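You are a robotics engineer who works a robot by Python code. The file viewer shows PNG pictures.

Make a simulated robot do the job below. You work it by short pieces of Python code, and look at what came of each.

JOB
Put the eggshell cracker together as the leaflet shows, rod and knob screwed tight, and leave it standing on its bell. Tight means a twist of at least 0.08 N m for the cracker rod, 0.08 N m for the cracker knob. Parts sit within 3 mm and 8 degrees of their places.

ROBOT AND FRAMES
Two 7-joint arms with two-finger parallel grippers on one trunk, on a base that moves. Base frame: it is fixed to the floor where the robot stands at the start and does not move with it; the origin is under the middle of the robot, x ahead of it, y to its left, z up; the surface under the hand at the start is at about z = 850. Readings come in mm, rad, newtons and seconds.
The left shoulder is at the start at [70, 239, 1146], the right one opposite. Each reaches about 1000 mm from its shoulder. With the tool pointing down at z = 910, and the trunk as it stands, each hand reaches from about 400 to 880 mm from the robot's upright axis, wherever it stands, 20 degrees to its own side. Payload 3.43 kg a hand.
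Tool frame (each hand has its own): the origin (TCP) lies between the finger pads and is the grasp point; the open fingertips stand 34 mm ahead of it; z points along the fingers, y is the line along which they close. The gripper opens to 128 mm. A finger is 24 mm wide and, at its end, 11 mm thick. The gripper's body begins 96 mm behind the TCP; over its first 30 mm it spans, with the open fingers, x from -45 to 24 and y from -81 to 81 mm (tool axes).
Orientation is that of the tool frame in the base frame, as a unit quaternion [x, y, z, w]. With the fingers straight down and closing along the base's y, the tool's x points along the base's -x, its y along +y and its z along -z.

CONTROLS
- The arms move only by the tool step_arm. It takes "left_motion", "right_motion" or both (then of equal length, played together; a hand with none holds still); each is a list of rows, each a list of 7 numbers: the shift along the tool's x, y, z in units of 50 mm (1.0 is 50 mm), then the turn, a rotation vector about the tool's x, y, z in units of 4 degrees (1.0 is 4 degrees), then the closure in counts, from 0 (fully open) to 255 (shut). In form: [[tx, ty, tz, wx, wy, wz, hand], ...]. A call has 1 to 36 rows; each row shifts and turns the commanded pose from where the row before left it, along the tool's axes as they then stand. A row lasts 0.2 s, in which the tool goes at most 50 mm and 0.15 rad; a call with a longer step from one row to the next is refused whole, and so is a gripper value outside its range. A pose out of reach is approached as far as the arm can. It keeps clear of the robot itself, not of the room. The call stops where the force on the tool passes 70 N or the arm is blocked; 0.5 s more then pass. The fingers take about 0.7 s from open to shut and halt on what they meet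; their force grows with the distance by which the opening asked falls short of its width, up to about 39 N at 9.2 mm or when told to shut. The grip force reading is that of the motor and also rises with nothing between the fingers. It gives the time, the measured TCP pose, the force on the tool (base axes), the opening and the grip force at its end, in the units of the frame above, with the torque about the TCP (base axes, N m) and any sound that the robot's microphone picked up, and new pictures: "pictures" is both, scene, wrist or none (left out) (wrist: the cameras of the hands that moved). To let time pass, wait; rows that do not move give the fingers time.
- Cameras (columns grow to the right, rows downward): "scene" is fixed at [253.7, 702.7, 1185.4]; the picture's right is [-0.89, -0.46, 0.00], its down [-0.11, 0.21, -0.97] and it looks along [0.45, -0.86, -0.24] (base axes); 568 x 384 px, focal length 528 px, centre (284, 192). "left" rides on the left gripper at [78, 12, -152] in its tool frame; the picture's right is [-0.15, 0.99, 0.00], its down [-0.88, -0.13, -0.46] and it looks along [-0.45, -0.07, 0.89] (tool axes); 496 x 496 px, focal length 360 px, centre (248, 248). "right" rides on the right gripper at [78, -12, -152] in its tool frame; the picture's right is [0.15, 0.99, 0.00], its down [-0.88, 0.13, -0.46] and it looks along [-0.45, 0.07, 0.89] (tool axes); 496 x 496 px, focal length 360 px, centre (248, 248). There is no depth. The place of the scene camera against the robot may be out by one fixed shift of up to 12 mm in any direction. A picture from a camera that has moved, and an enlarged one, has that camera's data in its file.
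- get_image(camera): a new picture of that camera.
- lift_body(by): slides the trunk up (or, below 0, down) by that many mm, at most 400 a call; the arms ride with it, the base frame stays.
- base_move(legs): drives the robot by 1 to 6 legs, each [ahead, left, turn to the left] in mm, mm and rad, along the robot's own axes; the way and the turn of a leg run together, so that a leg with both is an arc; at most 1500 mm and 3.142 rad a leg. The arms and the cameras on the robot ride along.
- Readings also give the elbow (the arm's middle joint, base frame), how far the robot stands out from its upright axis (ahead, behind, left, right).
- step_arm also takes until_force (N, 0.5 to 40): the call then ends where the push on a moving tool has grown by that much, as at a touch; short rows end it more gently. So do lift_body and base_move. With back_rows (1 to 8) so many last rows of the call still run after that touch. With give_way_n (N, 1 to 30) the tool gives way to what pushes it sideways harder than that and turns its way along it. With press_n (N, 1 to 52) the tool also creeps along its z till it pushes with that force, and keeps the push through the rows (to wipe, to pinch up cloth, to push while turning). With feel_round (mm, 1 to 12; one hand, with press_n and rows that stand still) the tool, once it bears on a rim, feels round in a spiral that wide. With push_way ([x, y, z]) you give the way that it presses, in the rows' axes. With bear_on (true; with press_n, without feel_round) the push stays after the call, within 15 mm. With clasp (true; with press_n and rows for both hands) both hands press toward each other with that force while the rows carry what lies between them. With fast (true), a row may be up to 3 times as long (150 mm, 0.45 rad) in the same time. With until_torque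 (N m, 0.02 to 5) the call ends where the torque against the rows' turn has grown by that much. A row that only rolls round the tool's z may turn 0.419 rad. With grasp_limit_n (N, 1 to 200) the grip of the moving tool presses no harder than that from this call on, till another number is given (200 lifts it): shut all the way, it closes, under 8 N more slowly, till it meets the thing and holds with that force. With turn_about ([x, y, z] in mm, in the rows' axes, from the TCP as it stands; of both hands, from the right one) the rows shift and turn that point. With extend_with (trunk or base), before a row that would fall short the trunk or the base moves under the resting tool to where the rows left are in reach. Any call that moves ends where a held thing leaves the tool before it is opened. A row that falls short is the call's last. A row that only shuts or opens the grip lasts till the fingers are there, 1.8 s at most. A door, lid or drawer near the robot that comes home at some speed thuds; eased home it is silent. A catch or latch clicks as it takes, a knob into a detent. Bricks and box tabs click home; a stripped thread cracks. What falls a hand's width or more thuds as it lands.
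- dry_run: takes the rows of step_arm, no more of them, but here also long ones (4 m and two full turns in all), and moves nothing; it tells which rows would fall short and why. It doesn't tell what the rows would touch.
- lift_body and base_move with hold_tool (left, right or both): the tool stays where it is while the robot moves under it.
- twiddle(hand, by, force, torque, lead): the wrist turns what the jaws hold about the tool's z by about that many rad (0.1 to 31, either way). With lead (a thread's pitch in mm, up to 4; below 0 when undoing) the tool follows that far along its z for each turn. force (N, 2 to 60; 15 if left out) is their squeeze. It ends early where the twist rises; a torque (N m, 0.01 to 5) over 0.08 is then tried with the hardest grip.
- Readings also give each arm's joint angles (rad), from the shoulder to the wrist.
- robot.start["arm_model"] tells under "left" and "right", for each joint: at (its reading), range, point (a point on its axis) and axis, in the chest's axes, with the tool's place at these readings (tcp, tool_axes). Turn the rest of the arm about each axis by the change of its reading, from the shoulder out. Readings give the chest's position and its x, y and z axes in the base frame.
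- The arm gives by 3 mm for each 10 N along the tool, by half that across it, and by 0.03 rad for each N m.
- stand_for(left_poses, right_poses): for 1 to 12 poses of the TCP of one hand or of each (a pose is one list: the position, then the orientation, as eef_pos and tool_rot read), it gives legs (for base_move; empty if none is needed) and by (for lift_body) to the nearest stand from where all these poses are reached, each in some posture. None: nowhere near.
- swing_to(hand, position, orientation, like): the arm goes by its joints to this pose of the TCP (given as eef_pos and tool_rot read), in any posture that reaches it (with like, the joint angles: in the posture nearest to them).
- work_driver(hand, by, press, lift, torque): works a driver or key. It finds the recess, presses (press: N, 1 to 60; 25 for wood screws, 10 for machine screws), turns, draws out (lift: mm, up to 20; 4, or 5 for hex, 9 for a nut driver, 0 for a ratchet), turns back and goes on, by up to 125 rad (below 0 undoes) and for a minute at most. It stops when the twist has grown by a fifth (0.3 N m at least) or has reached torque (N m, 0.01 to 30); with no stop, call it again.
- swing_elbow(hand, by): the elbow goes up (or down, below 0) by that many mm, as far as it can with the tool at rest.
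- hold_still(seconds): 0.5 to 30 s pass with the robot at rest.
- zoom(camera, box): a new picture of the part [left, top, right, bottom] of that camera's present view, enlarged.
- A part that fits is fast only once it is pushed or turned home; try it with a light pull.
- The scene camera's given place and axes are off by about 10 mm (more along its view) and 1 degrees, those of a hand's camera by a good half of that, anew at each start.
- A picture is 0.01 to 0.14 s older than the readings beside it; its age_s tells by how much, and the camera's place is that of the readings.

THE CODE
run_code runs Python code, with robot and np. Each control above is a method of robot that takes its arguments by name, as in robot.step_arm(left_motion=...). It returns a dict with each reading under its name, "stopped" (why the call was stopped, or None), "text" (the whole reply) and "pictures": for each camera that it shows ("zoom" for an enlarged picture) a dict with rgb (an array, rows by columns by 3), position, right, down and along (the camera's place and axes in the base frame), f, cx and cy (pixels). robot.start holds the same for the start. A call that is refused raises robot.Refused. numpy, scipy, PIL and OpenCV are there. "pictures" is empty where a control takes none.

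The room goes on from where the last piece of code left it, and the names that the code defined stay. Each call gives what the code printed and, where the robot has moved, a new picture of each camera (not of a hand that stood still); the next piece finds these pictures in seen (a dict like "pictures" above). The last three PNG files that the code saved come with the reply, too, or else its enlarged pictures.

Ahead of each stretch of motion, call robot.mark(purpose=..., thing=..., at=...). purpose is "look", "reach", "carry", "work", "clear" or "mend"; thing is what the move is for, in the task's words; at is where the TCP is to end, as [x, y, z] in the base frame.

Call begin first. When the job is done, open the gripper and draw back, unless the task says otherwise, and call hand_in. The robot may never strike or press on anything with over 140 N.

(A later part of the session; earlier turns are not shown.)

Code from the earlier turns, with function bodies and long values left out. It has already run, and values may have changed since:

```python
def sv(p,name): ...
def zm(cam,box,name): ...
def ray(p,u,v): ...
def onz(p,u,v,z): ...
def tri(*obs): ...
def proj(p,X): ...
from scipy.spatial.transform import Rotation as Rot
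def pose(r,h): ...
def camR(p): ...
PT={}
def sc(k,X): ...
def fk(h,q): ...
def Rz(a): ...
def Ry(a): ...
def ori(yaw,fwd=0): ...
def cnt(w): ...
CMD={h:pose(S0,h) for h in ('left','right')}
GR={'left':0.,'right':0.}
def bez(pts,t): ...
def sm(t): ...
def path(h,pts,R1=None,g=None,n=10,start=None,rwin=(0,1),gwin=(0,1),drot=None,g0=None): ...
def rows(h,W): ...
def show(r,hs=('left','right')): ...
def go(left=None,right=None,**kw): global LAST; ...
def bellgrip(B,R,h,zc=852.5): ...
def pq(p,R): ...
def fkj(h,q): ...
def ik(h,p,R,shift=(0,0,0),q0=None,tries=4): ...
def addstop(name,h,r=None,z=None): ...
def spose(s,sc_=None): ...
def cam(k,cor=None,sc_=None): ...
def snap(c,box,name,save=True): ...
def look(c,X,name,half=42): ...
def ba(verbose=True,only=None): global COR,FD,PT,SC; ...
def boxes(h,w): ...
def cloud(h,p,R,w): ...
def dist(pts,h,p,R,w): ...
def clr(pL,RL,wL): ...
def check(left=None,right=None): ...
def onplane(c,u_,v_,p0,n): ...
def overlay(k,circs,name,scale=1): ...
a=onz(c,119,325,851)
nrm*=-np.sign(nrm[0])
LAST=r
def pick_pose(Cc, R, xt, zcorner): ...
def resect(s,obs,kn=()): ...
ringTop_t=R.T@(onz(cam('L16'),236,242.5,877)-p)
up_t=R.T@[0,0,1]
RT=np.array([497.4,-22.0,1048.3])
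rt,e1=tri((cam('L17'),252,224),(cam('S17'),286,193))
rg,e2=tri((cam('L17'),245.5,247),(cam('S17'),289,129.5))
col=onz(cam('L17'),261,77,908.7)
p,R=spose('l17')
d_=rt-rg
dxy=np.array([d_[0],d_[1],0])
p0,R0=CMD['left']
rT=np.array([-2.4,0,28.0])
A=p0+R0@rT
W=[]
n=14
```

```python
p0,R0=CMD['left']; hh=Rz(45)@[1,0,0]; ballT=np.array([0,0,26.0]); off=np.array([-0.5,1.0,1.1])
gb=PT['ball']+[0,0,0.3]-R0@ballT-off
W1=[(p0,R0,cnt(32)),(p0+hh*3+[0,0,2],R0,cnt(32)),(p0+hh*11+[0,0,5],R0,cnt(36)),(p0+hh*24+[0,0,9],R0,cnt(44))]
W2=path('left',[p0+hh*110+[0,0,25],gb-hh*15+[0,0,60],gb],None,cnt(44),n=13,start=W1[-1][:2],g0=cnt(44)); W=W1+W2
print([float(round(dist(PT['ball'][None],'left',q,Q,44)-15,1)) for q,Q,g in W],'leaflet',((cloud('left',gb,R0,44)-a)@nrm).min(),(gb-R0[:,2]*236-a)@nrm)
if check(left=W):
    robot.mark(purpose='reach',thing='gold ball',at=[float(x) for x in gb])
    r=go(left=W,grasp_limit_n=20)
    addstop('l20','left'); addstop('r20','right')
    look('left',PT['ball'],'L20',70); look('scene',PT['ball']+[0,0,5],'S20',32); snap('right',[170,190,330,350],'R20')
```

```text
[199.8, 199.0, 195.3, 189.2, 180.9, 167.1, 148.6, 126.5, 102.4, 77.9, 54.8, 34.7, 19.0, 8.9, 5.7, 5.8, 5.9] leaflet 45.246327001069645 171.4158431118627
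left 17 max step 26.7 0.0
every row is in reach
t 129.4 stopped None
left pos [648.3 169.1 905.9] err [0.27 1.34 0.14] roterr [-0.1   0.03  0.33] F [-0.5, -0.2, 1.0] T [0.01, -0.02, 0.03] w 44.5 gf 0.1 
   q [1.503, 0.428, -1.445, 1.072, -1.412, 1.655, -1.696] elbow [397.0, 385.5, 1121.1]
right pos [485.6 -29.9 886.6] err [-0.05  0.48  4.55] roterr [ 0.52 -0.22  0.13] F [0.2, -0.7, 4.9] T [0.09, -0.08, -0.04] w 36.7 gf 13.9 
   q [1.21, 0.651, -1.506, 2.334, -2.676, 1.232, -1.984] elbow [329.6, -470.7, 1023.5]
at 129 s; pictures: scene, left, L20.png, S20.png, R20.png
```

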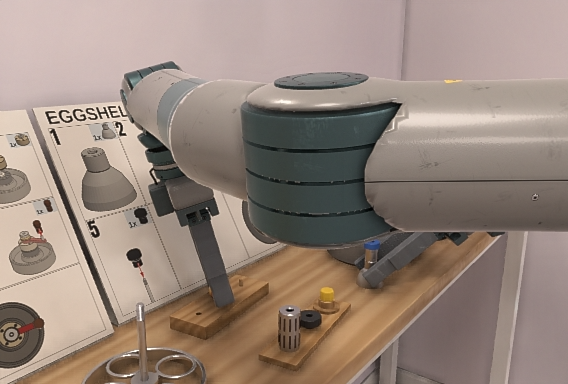

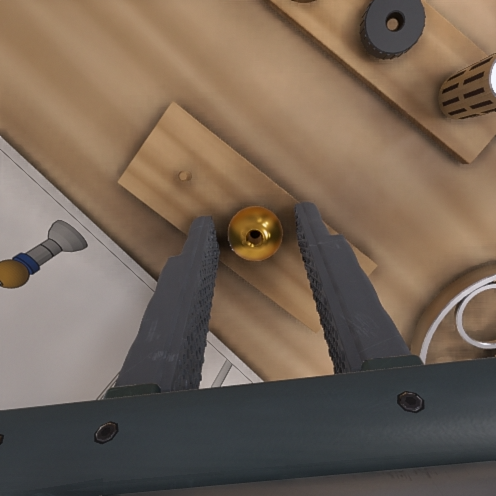

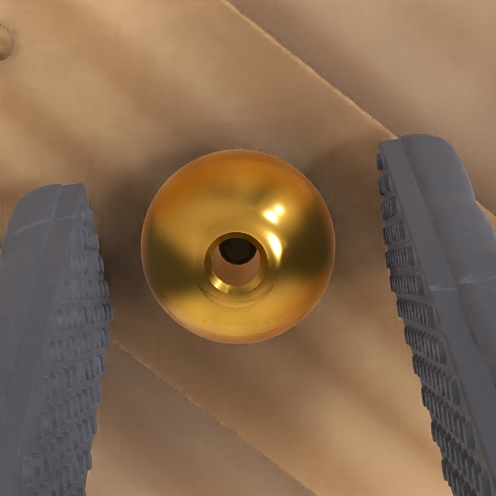

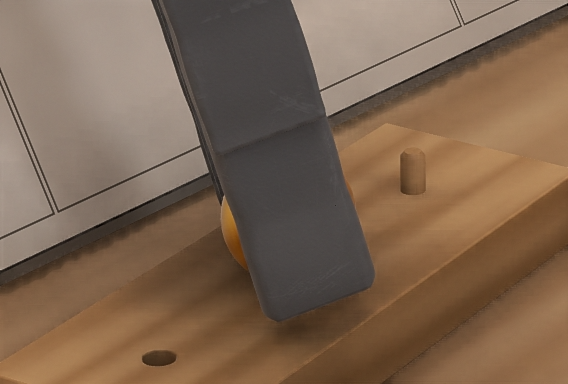

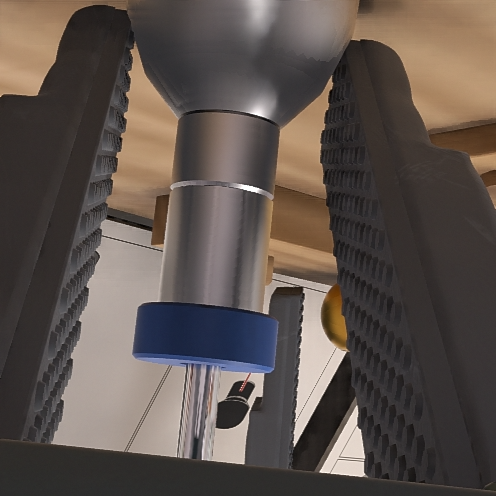

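```python
p,R=spose('l20'); bt=R.T@(onz(cam('L20'),238,246,881.6)-p); print(bt, R.T@(onz(cam('L20'),236.5,263,895.5)-p))
p0,R0=CMD['left']; p0=p0+R0[:,1]*bt[1]
r=go(left=[(p0,R0,cnt(38)),(p0,R0,255),(p0,R0,255)],grasp_limit_n=20)
addstop('l21','left'); snap('left',[210,190,300,280],'L21')
ballT=np.array([bt[0],0,bt[2]]); RT=np.array([497.0,-22.0,1048.3]); off=np.array([-1.3,0.3,0.7])
tgt=RT+[0,0,15+6]-R0@ballT-off
W1=[(p0+[0,0,dz],R0,255) for dz in (2,7,16,30)]
W2=path('left',[p0+[0,0,165],tgt+[40,40,75],tgt+[0,0,40],tgt],None,255,n=16,start=W1[-1][:2]); W=W1+W2
if 25<r['left_gripper_width']<31 and check(left=W):
    robot.mark(purpose='carry',thing='gold ball',at=[float(x) for x in tgt])
    r=go(left=W)
    addstop('l22','left')
    snap('left',[210,190,300,280],'L22'); look('scene',RT,'S22',32)
```

```text
[ 1.36 -0.34 25.68] [ 4.97 -0.33 12.26]
t 130.8 stopped None
left pos [648.7 168.8 906.1] err [0.43 1.28 0.34] roterr [ 0.08 -0.39  0.35] F [1.1, -0.3, 2.2] T [-0.01, -0.07, 0.03] w 28.7 gf 19.9 
   q [1.503, 0.428, -1.447, 1.075, -1.417, 1.653, -1.693] elbow [397.0, 385.5, 1121.1]
right pos [485.6 -29.9 886.6] err [-0.05  0.48  4.55] roterr [ 0.52 -0.22  0.13] F [-0.9, -0.4, 5.9] T [0.05, -0.06, 0.0] w 36.7 gf 13.5 
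   q [1.21, 0.649, -1.506, 2.334, -2.676, 1.23, -1.984] elbow [329.6, -470.7, 1023.5]
left 20 max step 37.7 0.0
every row is in reach
t 135.2 stopped None
left pos [ 502.7  -16.  1093.2] err [-1.23  0.67  0.14] roterr [ 0.08 -0.39  0.35] F [-1.0, 0.6, -1.0] T [-0.01, -0.05, 0.02] w 28.5 gf 19.2 
   q [1.794, 0.279, -1.426, 1.478, -1.145, 1.67, -1.077] elbow [403.4, 324.5, 1242.6]
right pos [485.6 -29.9 886.6] err [-0.05  0.48  4.55] roterr [ 0.49 -0.13  0.14] F [-0.5, -0.7, 6.0] T [0.07, -0.07, 0.01] w 36.7 gf 13.3 
   q [1.208, 0.649, -1.506, 2.332, -2.677, 1.23, -1.984] elbow [329.6, -470.7, 1023.5]
at 135 s; pictures: scene, left, L21.png, L22.png, S22.png
```

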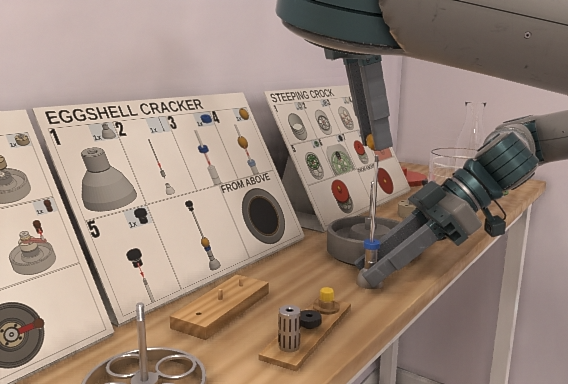

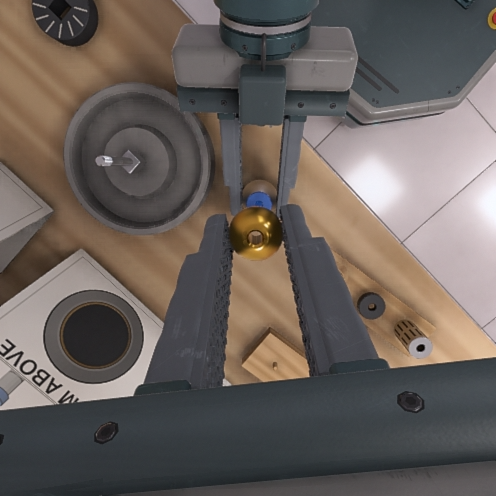

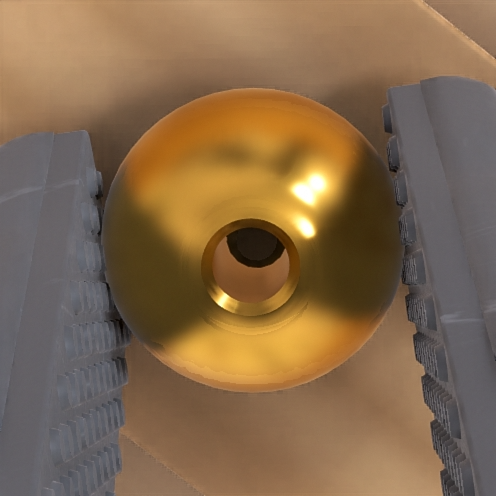

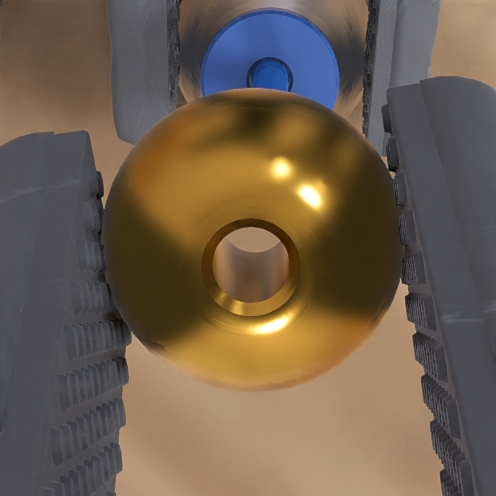

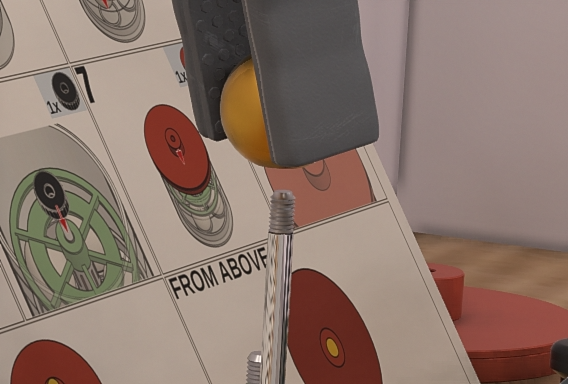

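```python
p,R=spose('l22'); bc=p+R@ballT
cL=cam('L22'); bcL=onz(cL,252,239,bc[2]); base=onz(cL,270,76,917.8); print('L: ball',bcL,'hole',onz(cL,251,267,bc[2]+14.2),'base',base, R@up_t)
cS=cam('S22'); rad=15/sc('S22',bc); n_=np.array([-0.3,0.954,0]); print('rad',rad,'S: ball',onplane(cS,220+rad,167.5-rad,RT,n_),'top',onplane(cS,282,193,RT,n_))
print('L17: top',onz(cam('L17'),252,224,1048.2),'base',onz(cam('L17'),261,77,908.7))
snap('left',[70,125,154,209],'L22s'); print(proj(cam('L22s'),PT['spin']))
snap('left',[345,280,445,380],'L22c'); print(proj(cam('L22c'),PT['cyl']),proj(cam('L22c'),PT['nut']))
```

```text
L: ball [ 498.26  -22.55 1069.28] hole [ 498.17  -22.43 1083.48] base [497.17 -22.79 917.8 ] [ 0. -0.  1.]
rad 63.42011111478122 S: ball [ 498.74  -21.45 1069.5 ] top [ 497.95  -21.7  1048.22]
L17: top [ 496.26  -21.94 1048.2 ] base [496.31 -22.02 908.7 ]
[178.9  215.27]
[383.04 343.8 ] [142.12 140.52]
at 135 s; pictures: L22s.png, L22c.png
```

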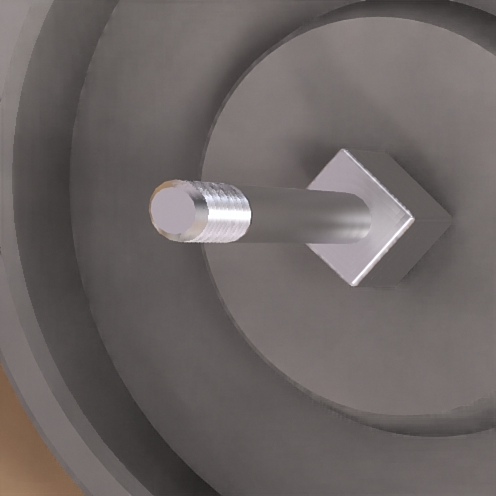

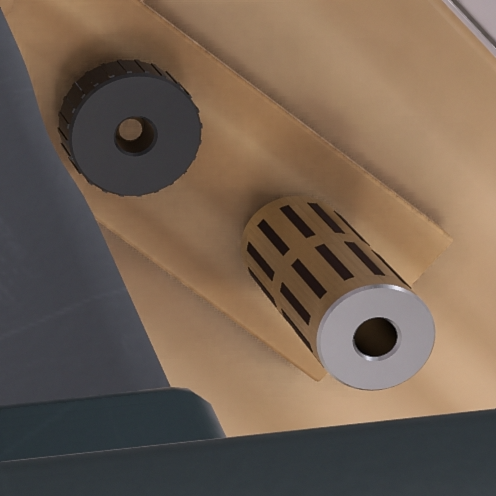

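```python
p0,R0=CMD['left']; dxy=np.array([-0.9,-0.25,0])
dzs=[(0.8,1.5),(1,3.5),(1,5.5),(1,8),(1,11),(1,15),(1,20),(1,30),(1,45),(1,60),(1,75),(1,90),(1,105),(1,120),(1,130),(1,134),(1,136.3),(1,137.5)]
W=[(p0+dxy*f+[0,0,-dz]+np.array([-0.4,0,0])*dz/137,R0,255) for f,dz in dzs]
robot.mark(purpose='carry',thing='gold ball',at=[float(x) for x in W[-1][0]])
r=go(left=W,until_force=4)
addstop('l23','left'); addstop('r23','right'); snap('right',[170,190,330,350],'R23'); snap('scene',[320,195,430,295],'S23')
```

```text
t 142.0 stopped None
left pos [501.3 -16.7 958.9] err [-1.33  0.22  3.34] roterr [ 0.08 -0.39  0.35] F [0.7, 0.4, 0.0] T [-0.01, 0.02, -0.02] w 28.5 gf 18.7 
   q [1.616, 0.311, -1.525, 1.587, -1.307, 1.501, -1.075] elbow [409.3, 335.6, 1167.1]
right pos [485.5 -29.9 886.6] err [-0.15  0.48  4.55] roterr [ 0.49 -0.13  0.14] F [-0.1, -1.2, 5.9] T [0.09, -0.07, 0.02] w 36.7 gf 13.9 
   q [1.208, 0.649, -1.506, 2.332, -2.677, 1.23, -1.984] elbow [329.6, -470.7, 1023.5]
at 142 s; pictures: scene, left, R23.png, S23.png
```

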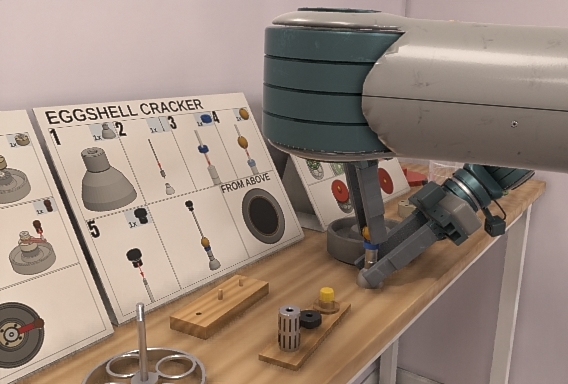

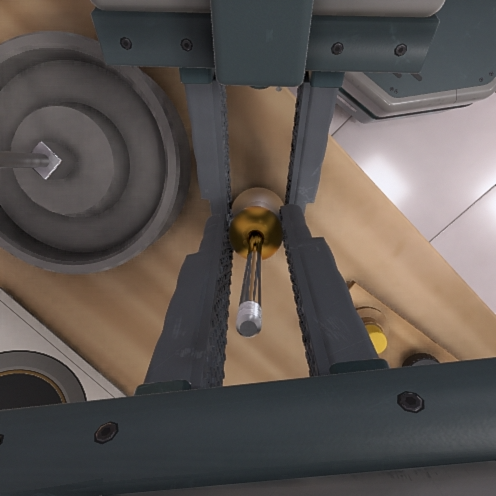

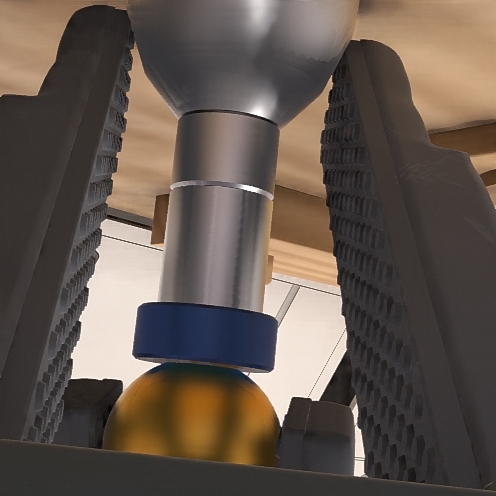

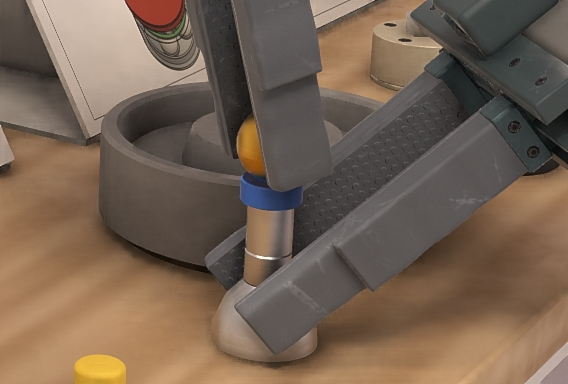

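```python
pL0,RL0=CMD['left']; offL=spose('l23')[0]-pL0; print(offL)
offL=np.array([-0.5,1.2,2.6])
Bc=np.array([497.3,-22.0,0]); RLB=ori(125,-57); hL=Rz(-55)@[1,0,0]
gLB=np.array([Bc[0],Bc[1],852.3])+2.5*hL-RLB@[-12,0,34]; print(gLB)
piv=np.array([0,0,26.]); A0=pL0+RL0@piv; A1=gLB+[0,0,7]-offL+RLB@piv
N=32; WL=[(pL0-[0,0,0.8],RL0,GR['left']),(pL0-[0,0,0.8],RL0,cnt(38)),(pL0,RL0,cnt(44))]
n=N-len(WL)
for i in range(1,n+1):
    t=i/n; s=sm(t/0.85); sz=sm((t-0.3)/0.7); Q=ori(45+80*s,-15-42*s)
    WL.append((A0+(A1-A0)*[s,s,sz]-Q@piv,Q,cnt(44+10*min(1,t*2))))
pR0,RR0=CMD['right']; hovK=np.array([550,-648,1050.]); RK=ori(-20)
WR=[(pR0+[0,0,0.7],RR0,cnt(42)),(pR0+[0,0,1.5],RR0,cnt(48)),(pR0+[0,0,2],RR0,cnt(49))]+[(pR0+[0,0,2+d*0.25]-RR0[:,2]*d,RR0,cnt(49)) for d in (4,12,24)]
s_=WR[-1][0]
WR+=path('right',[s_+[-50,-45,85],[440,-230,1090],[500,-520,1090],hovK],RK,cnt(42),n=N-len(WR),start=WR[-1][:2],g0=cnt(49),rwin=(0.03,0.75),gwin=(0.6,0.7))
asm=np.array([[497.3,-22,z] for z in np.linspace(950,1049,20)]); sp=np.array([[541,-143.6,z] for z in np.linspace(890,979,20)])
ring_=lambda c_,r_,z:np.array([[c_[0]+r_*np.cos(t),c_[1]+r_*np.sin(t),z] for t in np.linspace(0,6.28,90)])
bowl=ring_([541,-143.6],77,890); crock=ring_([472,-587],72,963); yk=ring_([516,100],12,893)
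for (q,Q,g),(q2,Q2,g2) in zip(WL,WR):
    w1=128*(1-g/255) if g<250 else 29; w2=128*(1-g2/255)
    print(q2.round(),'LR',round(dist(cloud('left',q,Q,w1),'right',q2,Q2,w2)),'Lrod',round(dist(asm,'left',q,Q,w1)),'Lball',round(dist(np.array([[497.3,-22,932.]]),'left',q,Q,w1)-15),'Lyk',round(dist(yk,'left',q,Q,w1)),'Rrod',round(dist(asm,'right',q2,Q2,w2)),'Rsp',round(dist(sp,'right',q2,Q2,w2)),'Rbowl',round(dist(bowl,'right',q2,Q2,w2)),'Rcrock',round(dist(crock,'right',q2,Q2,w2)))
ok=check(left=WL,right=WR)
```

```text
[-0.25 -0.31  3.06]
[486.13  -6.04 880.88]
[486. -30. 883.] LR 17 Lrod 9 Lball -1 Lyk 92 Rrod 52 Rsp 54 Rbowl 8 Rcrock 345
[486. -30. 884.] LR 16 Lrod 9 Lball 4 Lyk 90 Rrod 53 Rsp 54 Rbowl 5 Rcrock 345
[486. -30. 884.] LR 16 Lrod 10 Lball 7 Lyk 89 Rrod 53 Rsp 54 Rbowl 5 Rcrock 345
[483. -32. 888.] LR 15 Lrod 10 Lball 7 Lyk 89 Rrod 52 Rsp 56 Rbowl 5 Rcrock 344
[478. -36. 895.] LR 13 Lrod 11 Lball 7 Lyk 90 Rrod 51 Rsp 61 Rbowl 8 Rcrock 341
[471. -41. 905.] LR 11 Lrod 13 Lball 8 Lyk 91 Rrod 50 Rsp 69 Rbowl 10 Rcrock 337
[468. -44. 910.] LR 9 Lrod 15 Lball 8 Lyk 92 Rrod 48 Rsp 72 Rbowl 10 Rcrock 335
[464. -48. 917.] LR 6 Lrod 18 Lball 8 Lyk 94 Rrod 45 Rsp 78 Rbowl 8 Rcrock 334
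[460. -54. 926.] LR 2 Lrod 22 Lball 8 Lyk 96 Rrod 41 Rsp 80 Rbowl 6 Rcrock 332
[456. -62. 937.] LR 1 Lrod 24 Lball 9 Lyk 98 Rrod 38 Rsp 75 Rbowl 12 Rcrock 330
[452. -73. 949.] LR 5 Lrod 24 Lball 9 Lyk 100 Rrod 36 Rsp 68 Rbowl 23 Rcrock 327
[448. -87. 962.] LR 21 Lrod 24 Lball 9 Lyk 102 Rrod 40 Rsp 62 Rbowl 35 Rcrock 322
[ 446. -104.  975.] LR 40 Lrod 24 Lball 9 Lyk 103 Rrod 51 Rsp 58 Rbowl 48 Rcrock 313
[ 445. -125.  990.] LR 63 Lrod 24 Lball 9 Lyk 103 Rrod 67 Rsp 60 Rbowl 61 Rcrock 302
[ 445. -149. 1004.] LR 89 Lrod 25 Lball 10 Lyk 101 Rrod 90 Rsp 69 Rbowl 76 Rcrock 288
[ 446. -177. 1017.] LR 117 Lrod 25 Lball 10 Lyk 95 Rrod 116 Rsp 75 Rbowl 93 Rcrock 273
[ 449. -209. 1030.] LR 147 Lrod 26 Lball 11 Lyk 89 Rrod 148 Rsp 80 Rbowl 109 Rcrock 257
[ 453. -244. 1041.] LR 183 Lrod 27 Lball 11 Lyk 82 Rrod 183 Rsp 96 Rbowl 123 Rcrock 241
[ 459. -281. 1051.] LR 219 Lrod 29 Lball 11 Lyk 74 Rrod 215 Rsp 124 Rbowl 138 Rcrock 206
[ 466. -320. 1059.] LR 257 Lrod 31 Lball 11 Lyk 67 Rrod 248 Rsp 157 Rbowl 157 Rcrock 170
[ 473. -360. 1065.] LR 295 Lrod 34 Lball 12 Lyk 61 Rrod 281 Rsp 194 Rbowl 181 Rcrock 136
[ 482. -400. 1069.] LR 334 Lrod 37 Lball 14 Lyk 55 Rrod 315 Rsp 232 Rbowl 208 Rcrock 106
[ 490. -439. 1071.] LR 373 Lrod 40 Lball 16 Lyk 50 Rrod 351 Rsp 269 Rbowl 237 Rcrock 85
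[ 499. -477. 1072.] LR 410 Lrod 43 Lball 18 Lyk 45 Rrod 385 Rsp 305 Rbowl 267 Rcrock 74
[ 508. -512. 1071.] LR 443 Lrod 46 Lball 20 Lyk 42 Rrod 418 Rsp 338 Rbowl 296 Rcrock 74
[ 516. -543. 1069.] LR 474 Lrod 49 Lball 23 Lyk 38 Rrod 448 Rsp 362 Rbowl 322 Rcrock 72
[ 524. -571. 1066.] LR 500 Lrod 51 Lball 25 Lyk 35 Rrod 474 Rsp 384 Rbowl 345 Rcrock 69
[ 532. -594. 1062.] LR 523 Lrod 53 Lball 27 Lyk 32 Rrod 497 Rsp 404 Rbowl 365 Rcrock 65
[ 538. -614. 1059.] LR 542 Lrod 55 Lball 28 Lyk 29 Rrod 516 Rsp 419 Rbowl 382 Rcrock 62
[ 543. -629. 1055.] LR 557 Lrod 57 Lball 29 Lyk 28 Rrod 530 Rsp 432 Rbowl 395 Rcrock 58
[ 547. -640. 1052.] LR 567 Lrod 57 Lball 30 Lyk 26 Rrod 541 Rsp 441 Rbowl 405 Rcrock 55
[ 550. -648. 1050.] LR 574 Lrod 58 Lball 30 Lyk 26 Rrod 548 Rsp 448 Rbowl 411 Rcrock 54
left 32 max step 5.2 0.096
right 32 max step 41.3 0.085
every row is in reach
at 142 s; pictures: scene
```

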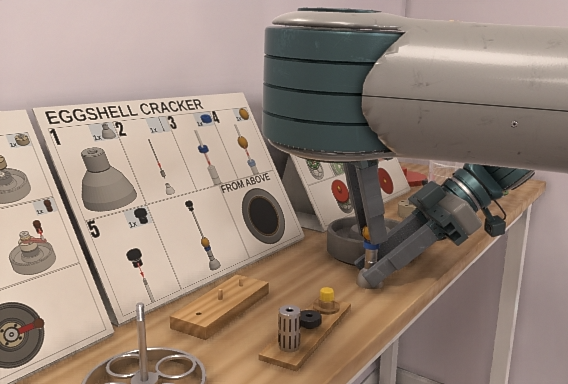

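```python
WR=[(pR0+[0,0,0.7],RR0,cnt(42)),(pR0+[0,0,1.5],RR0,cnt(47)),(pR0+[0,0,2],RR0,cnt(48))]+[(pR0+[0,0,2+d*0.15]-RR0[:,2]*d,RR0,cnt(48)) for d in (4,12,24)]
s_=WR[-1][0]; N=34
WR+=path('right',[s_+[-120,-25,70],[410,-230,1090],[500,-520,1090],hovK],RK,cnt(42),n=N-len(WR),start=WR[-1][:2],g0=cnt(48),rwin=(0.0,0.6),gwin=(0.6,0.7))
WL=[(pL0-[0,0,0.8],RL0,cnt(34)),(pL0-[0,0,0.4],RL0,cnt(40)),(pL0,RL0,cnt(44))]
n=N-len(WL)
for i in range(1,n+1):
    t=i/n; s=sm((t-0.05)/0.82); sz=sm((t-0.33)/0.67); Q=ori(45+80*s,-15-42*s)
    WL.append((A0+(A1-A0)*[s,s,sz]-Q@piv,Q,cnt(44 if t<0.3 else 54)))
low=np.concatenate([ring_([497.3,-22],r_,z) for r_,z in ((21,851),(19.5,861),(15,869),(9,877),(9,895),(12,909),(12,918),(13,925),(15,932),(13,940))])
for (q,Q,g),(q2,Q2,g2) in list(zip(WL,WR)):
    w1=128*(1-g/255); w2=128*(1-g2/255)
    print(q2.round(),'LR',round(dist(cloud('left',q,Q,w1),'right',q2,Q2,w2)),'Llow',round(dist(low,'left',q,Q,w1)),'Rlow',round(dist(low,'right',q2,Q2,w2)),'Rrod',round(dist(asm,'right',q2,Q2,w2)),'Rsp',round(dist(sp,'right',q2,Q2,w2)),'Rbowl',round(dist(bowl,'right',q2,Q2,w2)),'Rcrock',round(dist(crock,'right',q2,Q2,w2)))
ok=check(left=WL,right=WR)
```

```text
[486. -30. 883.] LR 17 Llow 2 Rlow 1 Rrod 52 Rsp 54 Rbowl 8 Rcrock 345
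[486. -30. 884.] LR 16 Llow 5 Rlow 3 Rrod 53 Rsp 54 Rbowl 6 Rcrock 345
[486. -30. 884.] LR 16 Llow 7 Rlow 4 Rrod 52 Rsp 54 Rbowl 5 Rcrock 345
[483. -32. 887.] LR 16 Llow 7 Rlow 4 Rrod 52 Rsp 56 Rbowl 6 Rcrock 344
[478. -36. 894.] LR 15 Llow 7 Rlow 5 Rrod 51 Rsp 61 Rbowl 7 Rcrock 341
[471. -41. 903.] LR 14 Llow 7 Rlow 13 Rrod 51 Rsp 68 Rbowl 10 Rcrock 337
[464. -42. 907.] LR 14 Llow 7 Rlow 15 Rrod 52 Rsp 76 Rbowl 13 Rcrock 338
[456. -45. 912.] LR 14 Llow 7 Rlow 17 Rrod 53 Rsp 85 Rbowl 15 Rcrock 341
[448. -49. 919.] LR 14 Llow 7 Rlow 23 Rrod 55 Rsp 92 Rbowl 16 Rcrock 343
[438. -55. 927.] LR 16 Llow 6 Rlow 29 Rrod 56 Rsp 92 Rbowl 20 Rcrock 345
[429. -63. 937.] LR 18 Llow 6 Rlow 37 Rrod 58 Rsp 92 Rbowl 27 Rcrock 347
[421. -73. 948.] LR 25 Llow 6 Rlow 44 Rrod 62 Rsp 93 Rbowl 36 Rcrock 345
[415. -87. 960.] LR 35 Llow 11 Rlow 54 Rrod 68 Rsp 96 Rbowl 47 Rcrock 340
[ 411. -104.  973.] LR 52 Llow 11 Rlow 66 Rrod 78 Rsp 100 Rbowl 59 Rcrock 332
[ 408. -125.  987.] LR 72 Llow 11 Rlow 82 Rrod 92 Rsp 106 Rbowl 72 Rcrock 320
[ 408. -149. 1000.] LR 95 Llow 11 Rlow 103 Rrod 110 Rsp 113 Rbowl 87 Rcrock 305
[ 411. -176. 1013.] LR 110 Llow 11 Rlow 128 Rrod 132 Rsp 108 Rbowl 101 Rcrock 288
[ 415. -207. 1025.] LR 137 Llow 11 Rlow 157 Rrod 151 Rsp 107 Rbowl 111 Rcrock 270
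[ 422. -240. 1037.] LR 172 Llow 11 Rlow 189 Rrod 176 Rsp 117 Rbowl 123 Rcrock 243
[ 430. -276. 1047.] LR 208 Llow 11 Rlow 224 Rrod 206 Rsp 136 Rbowl 137 Rcrock 209
[ 440. -313. 1055.] LR 246 Llow 11 Rlow 258 Rrod 236 Rsp 163 Rbowl 155 Rcrock 175
[ 451. -351. 1062.] LR 288 Llow 12 Rlow 294 Rrod 267 Rsp 195 Rbowl 177 Rcrock 142
[ 462. -389. 1066.] LR 324 Llow 13 Rlow 330 Rrod 302 Rsp 227 Rbowl 203 Rcrock 112
[ 474. -427. 1070.] LR 361 Llow 15 Rlow 367 Rrod 337 Rsp 260 Rbowl 229 Rcrock 88
[ 485. -463. 1071.] LR 396 Llow 15 Rlow 403 Rrod 371 Rsp 293 Rbowl 257 Rcrock 76
[ 496. -496. 1071.] LR 429 Llow 14 Rlow 436 Rrod 403 Rsp 325 Rbowl 284 Rcrock 74
[ 507. -527. 1070.] LR 458 Llow 13 Rlow 462 Rrod 432 Rsp 350 Rbowl 309 Rcrock 75
[ 516. -555. 1067.] LR 485 Llow 11 Rlow 486 Rrod 459 Rsp 372 Rbowl 332 Rcrock 70
[ 525. -580. 1065.] LR 509 Llow 9 Rlow 507 Rrod 483 Rsp 391 Rbowl 353 Rcrock 68
[ 532. -600. 1061.] LR 529 Llow 8 Rlow 525 Rrod 502 Rsp 408 Rbowl 370 Rcrock 64
[ 538. -617. 1058.] LR 546 Llow 7 Rlow 539 Rrod 519 Rsp 422 Rbowl 385 Rcrock 61
[ 543. -631. 1055.] LR 559 Llow 7 Rlow 551 Rrod 532 Rsp 433 Rbowl 396 Rcrock 58
[ 547. -641. 1052.] LR 568 Llow 7 Rlow 560 Rrod 542 Rsp 442 Rbowl 405 Rcrock 55
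[ 550. -648. 1050.] LR 574 Llow 7 Rlow 566 Rrod 548 Rsp 448 Rbowl 411 Rcrock 54
left 34 max step 5.1 0.093
right 34 max step 40.1 0.095
every row is in reach
at 142 s; pictures: scene
```

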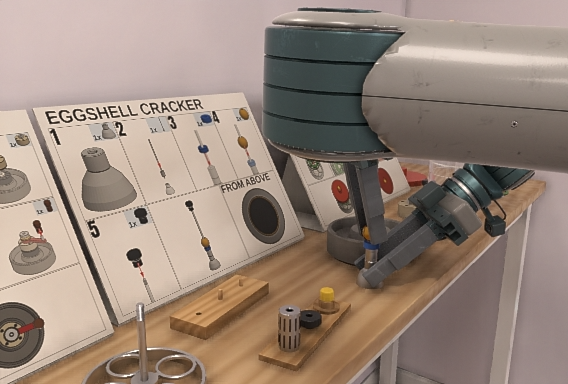

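```python
robot.mark(purpose='reach',thing='cracker knob (right hand) and bell (left hand)',at=[560,-656,895])
r=go(left=WL,right=WR)
addstop('l24','left'); addstop('r24','right')
look('right',[560,-656,865],'R24',80); look('left',[497.3,-22,890],'L24',110); snap('scene',[330,130,440,230],'S24')
```

```text
t 150.8 stopped None
left pos [486.8  -6.9 885.8] err [0.17 0.34 0.52] roterr [ 0.01 -0.06  0.27] F [-0.6, -1.0, -0.1] T [-0.03, 0.02, 0.02] w 54.2 gf 0.0 
   q [1.066, 0.689, -1.358, 2.224, -2.527, 0.859, 0.693] elbow [302.7, 490.3, 983.9]
right pos [ 551.4 -647.5 1050. ] err [1.4 0.5 0. ] roterr [ 0.32 -0.17  0.19] F [-0.3, 0.8, 0.2] T [0.02, -0.02, 0.0] w 42.9 gf 0.0 
   q [1.765, 1.063, -1.461, 1.012, -1.635, 1.852, -2.85] elbow [223.6, -600.6, 1195.6]
at 151 s; pictures: scene, right, left, R24.png, L24.png, S24.png
```

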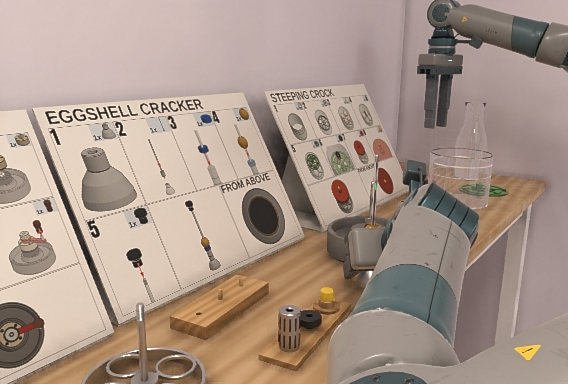

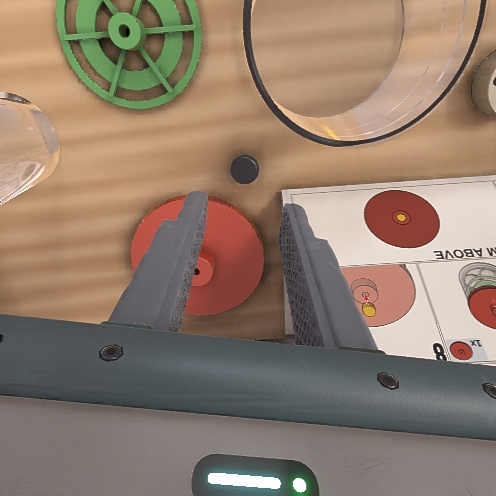

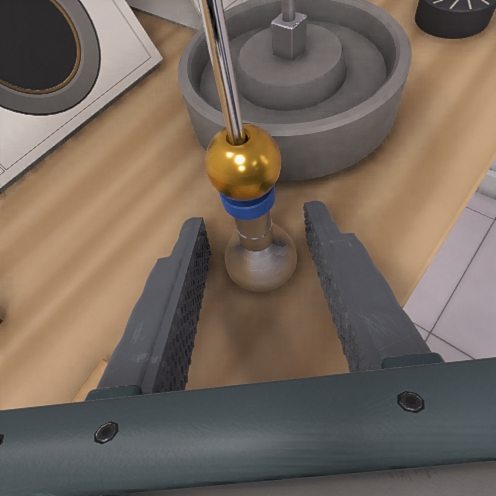

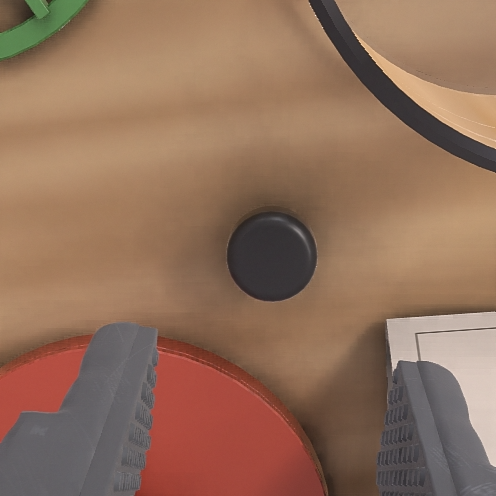

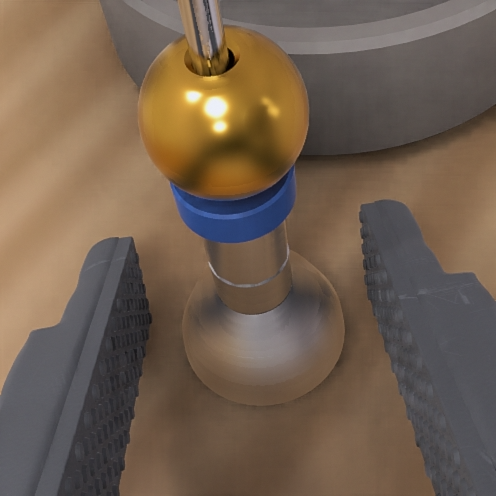

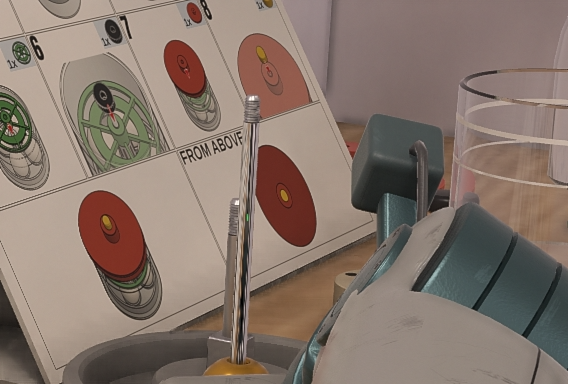

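```python
c=cam('R24'); K=onz(c,272,256,869); print('knob',K,90*sc('R24',K))
cs=cam('Sknob'); rk=45*sc('R24',K)/sc('Sknob',K); print(tri((c,272,256),(cs,199+rk,183)), [ (z,proj(cs,[K[0],K[1],z])) for z in (850.7,862,876)])
snap('right',None,'R24f',False); cf=cam('R24f')
cr=np.array([onz(cf,u_,v_,961) for u_,v_ in ((244,20),(262,100),(332,146),(420,122),(480,45))]); A_=np.c_[2*cr[:,:2],np.ones(5)]; s=np.linalg.lstsq(A_,(cr[:,:2]**2).sum(1),rcond=None)[0]; rc=np.sqrt(s[2]+s[0]**2+s[1]**2); print('crock',s[:2],rc,np.linalg.norm(K[:2]-s[:2])-rc)
crock=np.concatenate([ring_(s[:2],rc,z) for z in (860,880,900,920,940,963)])
lc=onz(c,386,320,855); print('leaflet corner',lc,lc-K, onz(cf,495,176,855)); lid=np.array([onz(c,u_,v_,866) for u_,v_ in ((160,345),(220,365),(280,415),(325,490))]); print('lid',lid-K)
e2=onz(cf,495,176,855)-lc; e2/=np.linalg.norm(e2); bk=np.array([e2[1],-e2[0],0])*0.5+[0,0,0.866]
leaf=np.array([lc+e2*i+bk*j for i in np.linspace(0,150,31) for j in np.linspace(0,300,61)])
for yw in (-20,0,20,35,50):
    Q=ori(yw); q=np.array([K[0],K[1],858+34]); print(yw,[round(dist(x,'right',q,Q,38),1) for x in (crock,leaf,lid)],ik('right',q,Q,tries=1))
p,R=spose('l24'); cl=cam('L24'); bb=onz(cl,263.5,326,850.7); print('bell base',bb,'ball',onz(cl,223.5,113,932),'corner',p+R@[-12,0,34],R.T@(bb-p),p-CMD['left'][0])
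overlay('L24',[([497.3,-22,850.7],21),([497.3,-22,888.5],9),([497.3,-22,908.8],12)],'o.png',2)
print(onplane(cam('S24'),252.5,97,RT,n_))
```

```text
knob [ 562.79 -648.95  869.  ] 27.81063033250707
(array([ 562.33, -648.96,  869.65]), [0.28, 0.28]) [(850.7, array([235.13, 239.38])), (862, array([237.88, 205.55])), (876, array([241.3 , 163.44]))]
crock [ 468.49 -556.26] 71.85760214501107 60.375630372444135
leaflet corner [ 595.27 -617.39  855.  ] [ 32.48  31.56 -14.  ] [ 625.76 -403.67  855.  ]
lid [[ 21.68 -41.74  -3.  ]
 [ 32.42 -24.36  -3.  ]
 [ 53.83  -8.89  -3.  ]
 [ 84.55   0.48  -3.  ]]
-20 [np.float64(34.3), np.float64(12.1), np.float64(22.6)] (np.float64(0.16), array([ 1.54,  1.07, -1.57,  1.01, -1.57,  1.54, -2.84]), array([ 228.54, -598.83, 1138.99]))
0 [np.float64(25.0), np.float64(20.7), np.float64(13.7)] (np.float64(-0.19), array([ 1.54,  1.07, -1.57,  1.01, -1.57,  1.54, -3.19]), array([ 228.53, -598.84, 1139.  ]))
20 [np.float64(21.6), np.float64(29.5), np.float64(10.3)] (np.float64(-0.54), array([ 1.54,  1.07, -1.57,  1.01, -1.57,  1.54, -3.54]), array([ 228.51, -598.85, 1139.  ]))
35 [np.float64(21.8), np.float64(34.9), np.float64(6.6)] (np.float64(-0.8), array([ 1.54,  1.07, -1.57,  1.01, -1.57,  1.54, -3.8 ]), array([ 228.5 , -598.85, 1139.  ]))
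50 [np.float64(23.0), np.float64(36.2), np.float64(8.5)] (np.float64(-1.06), array([ 1.54,  1.07, -1.57,  1.01, -1.57,  1.54, -4.07]), array([ 228.5 , -598.86, 1139.  ]))
bell base [498.46 -23.24 850.7 ] ball [497.62 -22.62 932.  ] corner [499.88 -24.51 857.85] [-19.01   0.43  36.33] [0.55 0.71 1.13]
[ 497.79  -21.75 1048.09]
at 151 s; pictures: o.png
```

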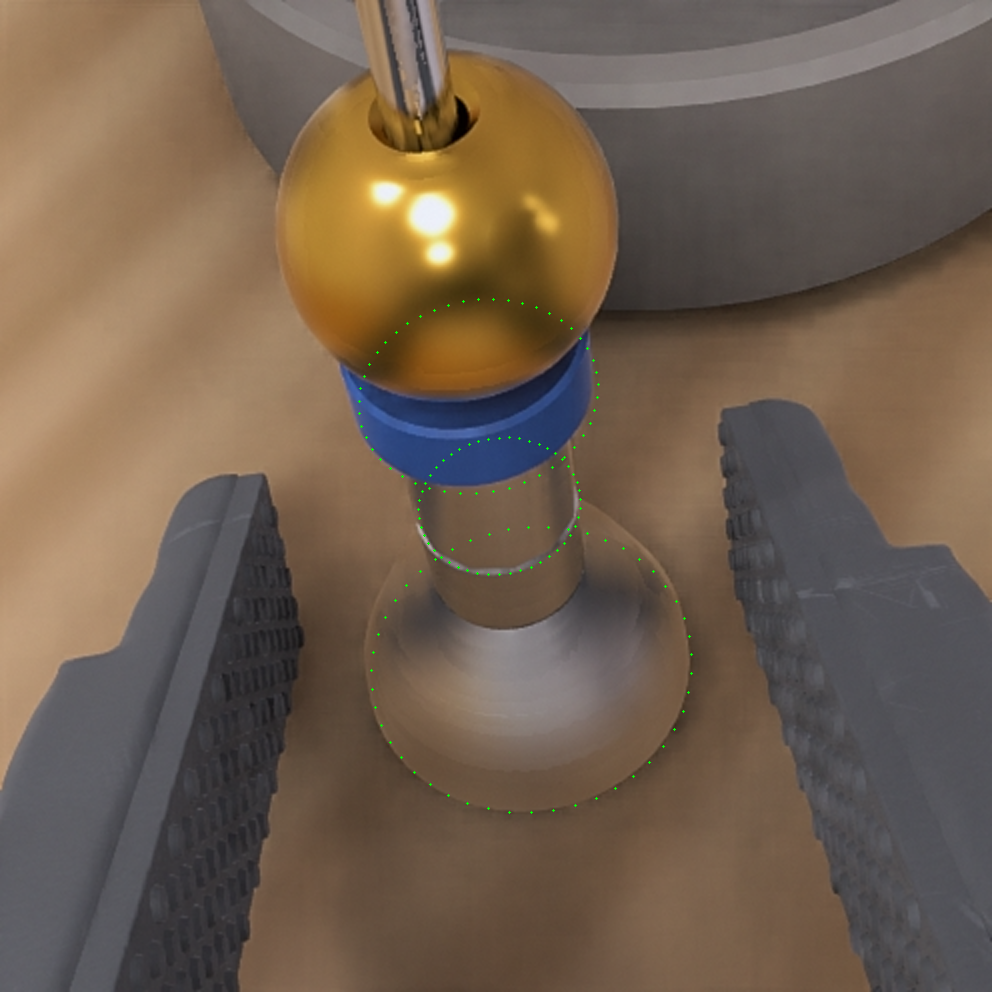

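```python
pr,Rr=spose('r24'); p0,R0=CMD['right']; offR=pr-p0; eR=Rot.from_matrix(Rr@R0.T).as_rotvec(); print(offR,np.degrees(eR))
RK2=Rot.from_rotvec(-eR*[0.7,0.7,0]).as_matrix()@ori(-19)
gK=np.array([562.7,-649,890.5])-offR
WR=path('right',[gK+[0,0,100],gK+[0,0,40],gK],RK2,cnt(38),n=11)
pl,Rl=CMD['left']; tl_=pl+[0,0,-5.3]+Rl[:,1]*0.2
WL=path('left',[tl_],None,cnt(47),n=6); WL+=[(tl_,Rl,cnt(44))]+[(tl_,Rl,255)]*4
if check(left=WL,right=WR):
    r=go(left=WL,right=WR,grasp_limit_n=16)
    addstop('l25','left'); addstop('r25','right')
    look('right',K,'R25',80); look('left',[497.3,-22,890],'L25',110); snap('scene',[395,150,475,204],'S25')
```

```text
[ 1.61  1.03 -0.24] [ 0.38 -0.1   0.23]
left 11 max step 1.2 0.0
right 11 max step 20.4 0.002
every row is in reach
t 153.3 stopped None
left pos [486.3  -6.  879.9] err [-0.16  1.36 -0.08] roterr [0.13 0.05 0.2 ] F [1.0, 0.5, 0.3] T [0.01, -0.08, 0.01] w 39.1 gf 14.8 
   q [1.056, 0.686, -1.36, 2.218, -2.534, 0.859, 0.691] elbow [305.2, 485.1, 977.8]
right pos [ 562.9 -648.4  892. ] err [1.81 1.63 1.26] roterr [0.31 0.16 0.36] F [0.5, 0.1, -0.7] T [0.0, -0.03, -0.02] w 40.1 gf 0.1 
   q [1.489, 1.079, -1.471, 1.038, -1.618, 1.574, -2.857] elbow [224.8, -599.7, 1131.5]
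at 153 s; pictures: scene, right, left, R25.png, L25.png, S25.png
```

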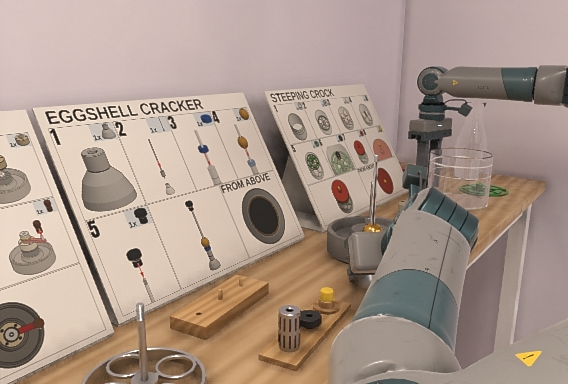

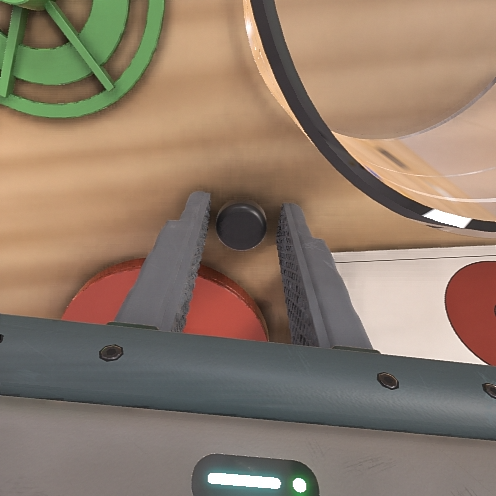

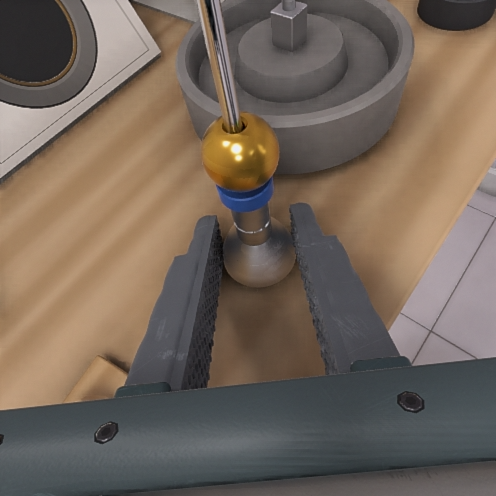

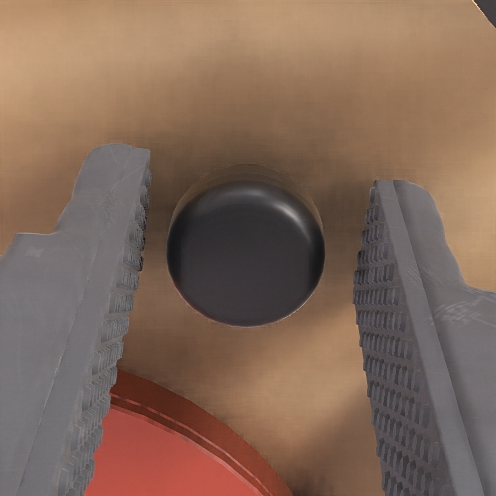

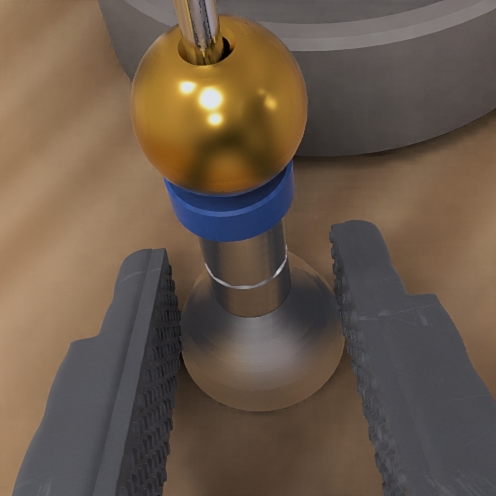

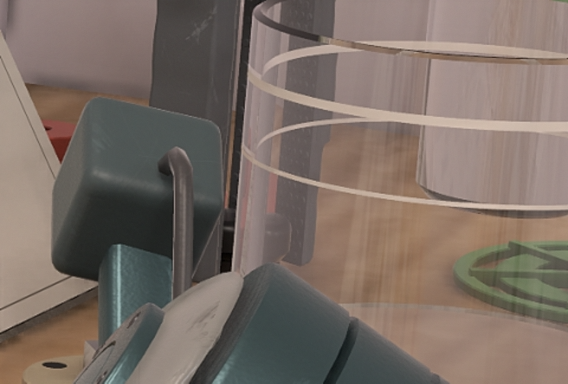

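```python
p,R=spose('r25'); kt=R.T@(onz(cam('R25'),246,245,869)-p); print(kt,p,158*sc('R25',K))
p0,R0=CMD['right']; offR=p-p0; p0=p0+R0@[kt[0],kt[1],0]
r=go(right=[(p0,R0,cnt(35)),(p0,R0,255),(p0,R0,255)],grasp_limit_n=20)
addstop('r26','right'); snap('right',[190,175,295,280],'R26')
kb=p[2]-850.7; print('knob bottom below TCP',kb)
RT=np.array([497.6,-21.6,1048.2]); tgt=RT+[0,0,kb+7]-np.array([0.6,0.6,1.0])
W1=[(p0+[0,0,dz],R0,255) for dz in (3,11,25,45,70)]
W2=path('right',[p0+[0,0,235],[525,-380,1150],tgt+[0,-60,65],tgt+[0,0,35],tgt],ori(38),255,n=29,start=W1[-1][:2],rwin=(0.15,0.95))
# keep the speed flowing out of the lift
pts=[W1[-1][0],p0+[0,0,235],np.array([525,-380,1150.]),tgt+[0,-60,65],tgt+[0,0,35],tgt]
W2=[(bez(pts,np.sin((i+1)/29*np.pi/2)*0.25+0.75*(i+1)/29),Q,g) for i,(q,Q,g) in enumerate(W2)]; W=W1+W2
print([ (round(dist(crock,'right',q,Q,28)),round(dist(leaf,'right',q,Q,28))) for q,Q,g in W[:16]]); print(np.array([q for q,Q,g in W[::2]]).round())
if 24<r['right_gripper_width']<30 and check(right=W):
    robot.mark(purpose='carry',thing='cracker knob',at=[float(x) for x in tgt])
    r=go(right=W)
    addstop('r27','right'); addstop('l27','left')
    snap('right',[180,130,310,260],'R27'); look('scene',RT,'S27',32)
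```

```text
[ 0.33 -1.63 22.82] [ 562.63 -647.85  891.81] 28.218337696983653
t 154.5 stopped None
left pos [486.1  -6.1 880.2] err [-0.36  1.26  0.22] roterr [0.13 0.05 0.2 ] F [0.7, 1.7, 0.4] T [0.05, -0.04, 0.01] w 39.0 gf 14.6 
   q [1.056, 0.686, -1.36, 2.218, -2.534, 0.859, 0.691] elbow [305.2, 485.1, 977.8]
right pos [ 562.6 -650.6  891. ] err [2.35 0.85 0.25] roterr [0.46 0.37 0.36] F [-0.3, -0.5, 0.3] T [0.0, -0.01, 0.02] w 26.6 gf 18.2 
   q [1.489, 1.077, -1.471, 1.03, -1.616, 1.576, -2.866] elbow [224.7, -598.8, 1131.0]
knob bottom below TCP 41.11297330409752
[(34, 20), (37, 23), (37, 29), (37, 38), (39, 49), (36, 64), (35, 79), (47, 95), (64, 110), (80, 125), (94, 140), (106, 154), (117, 169), (133, 183), (154, 199), (179, 219)]
[[ 560. -651.  894.]
 [ 560. -651.  916.]
 [ 560. -651.  961.]
 [ 558. -636. 1018.]
 [ 553. -594. 1060.]
 [ 546. -533. 1091.]
 [ 538. -461. 1113.]
 [ 529. -385. 1127.]
 [ 521. -309. 1136.]
 [ 514. -238. 1140.]
 [ 509. -177. 1140.]
 [ 504. -125. 1138.]
 [ 501.  -85. 1133.]
 [ 499.  -57. 1126.]
 [ 498.  -38. 1118.]
 [ 497.  -27. 1109.]
 [ 497.  -23. 1100.]]
right 34 max step 39.3 0.054
every row is in reach
t 162.4 stopped None
left pos [486.   -5.6 879.9] err [-0.46  1.76 -0.08] roterr [ 0.03 -0.01  0.31] F [0.7, -0.9, 2.2] T [-0.09, -0.04, -0.01] w 38.5 gf 13.8 
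   q [1.054, 0.686, -1.358, 2.218, -2.536, 0.855, 0.689] elbow [305.2, 485.1, 977.8]
right pos [ 495.6  -23.8 1097.9] err [-1.4  -1.6   2.59] roterr [ 0.04 -0.11 -0.08] F [0.8, -0.4, -0.1] T [0.02, 0.0, 0.02] w 26.6 gf 17.9 
   q [1.934, 0.318, -1.566, 1.641, -1.225, 1.658, -2.466] elbow [384.6, -341.5, 1296.4]
at 162 s; pictures: scene, right, R26.png, R27.png, S27.png
```

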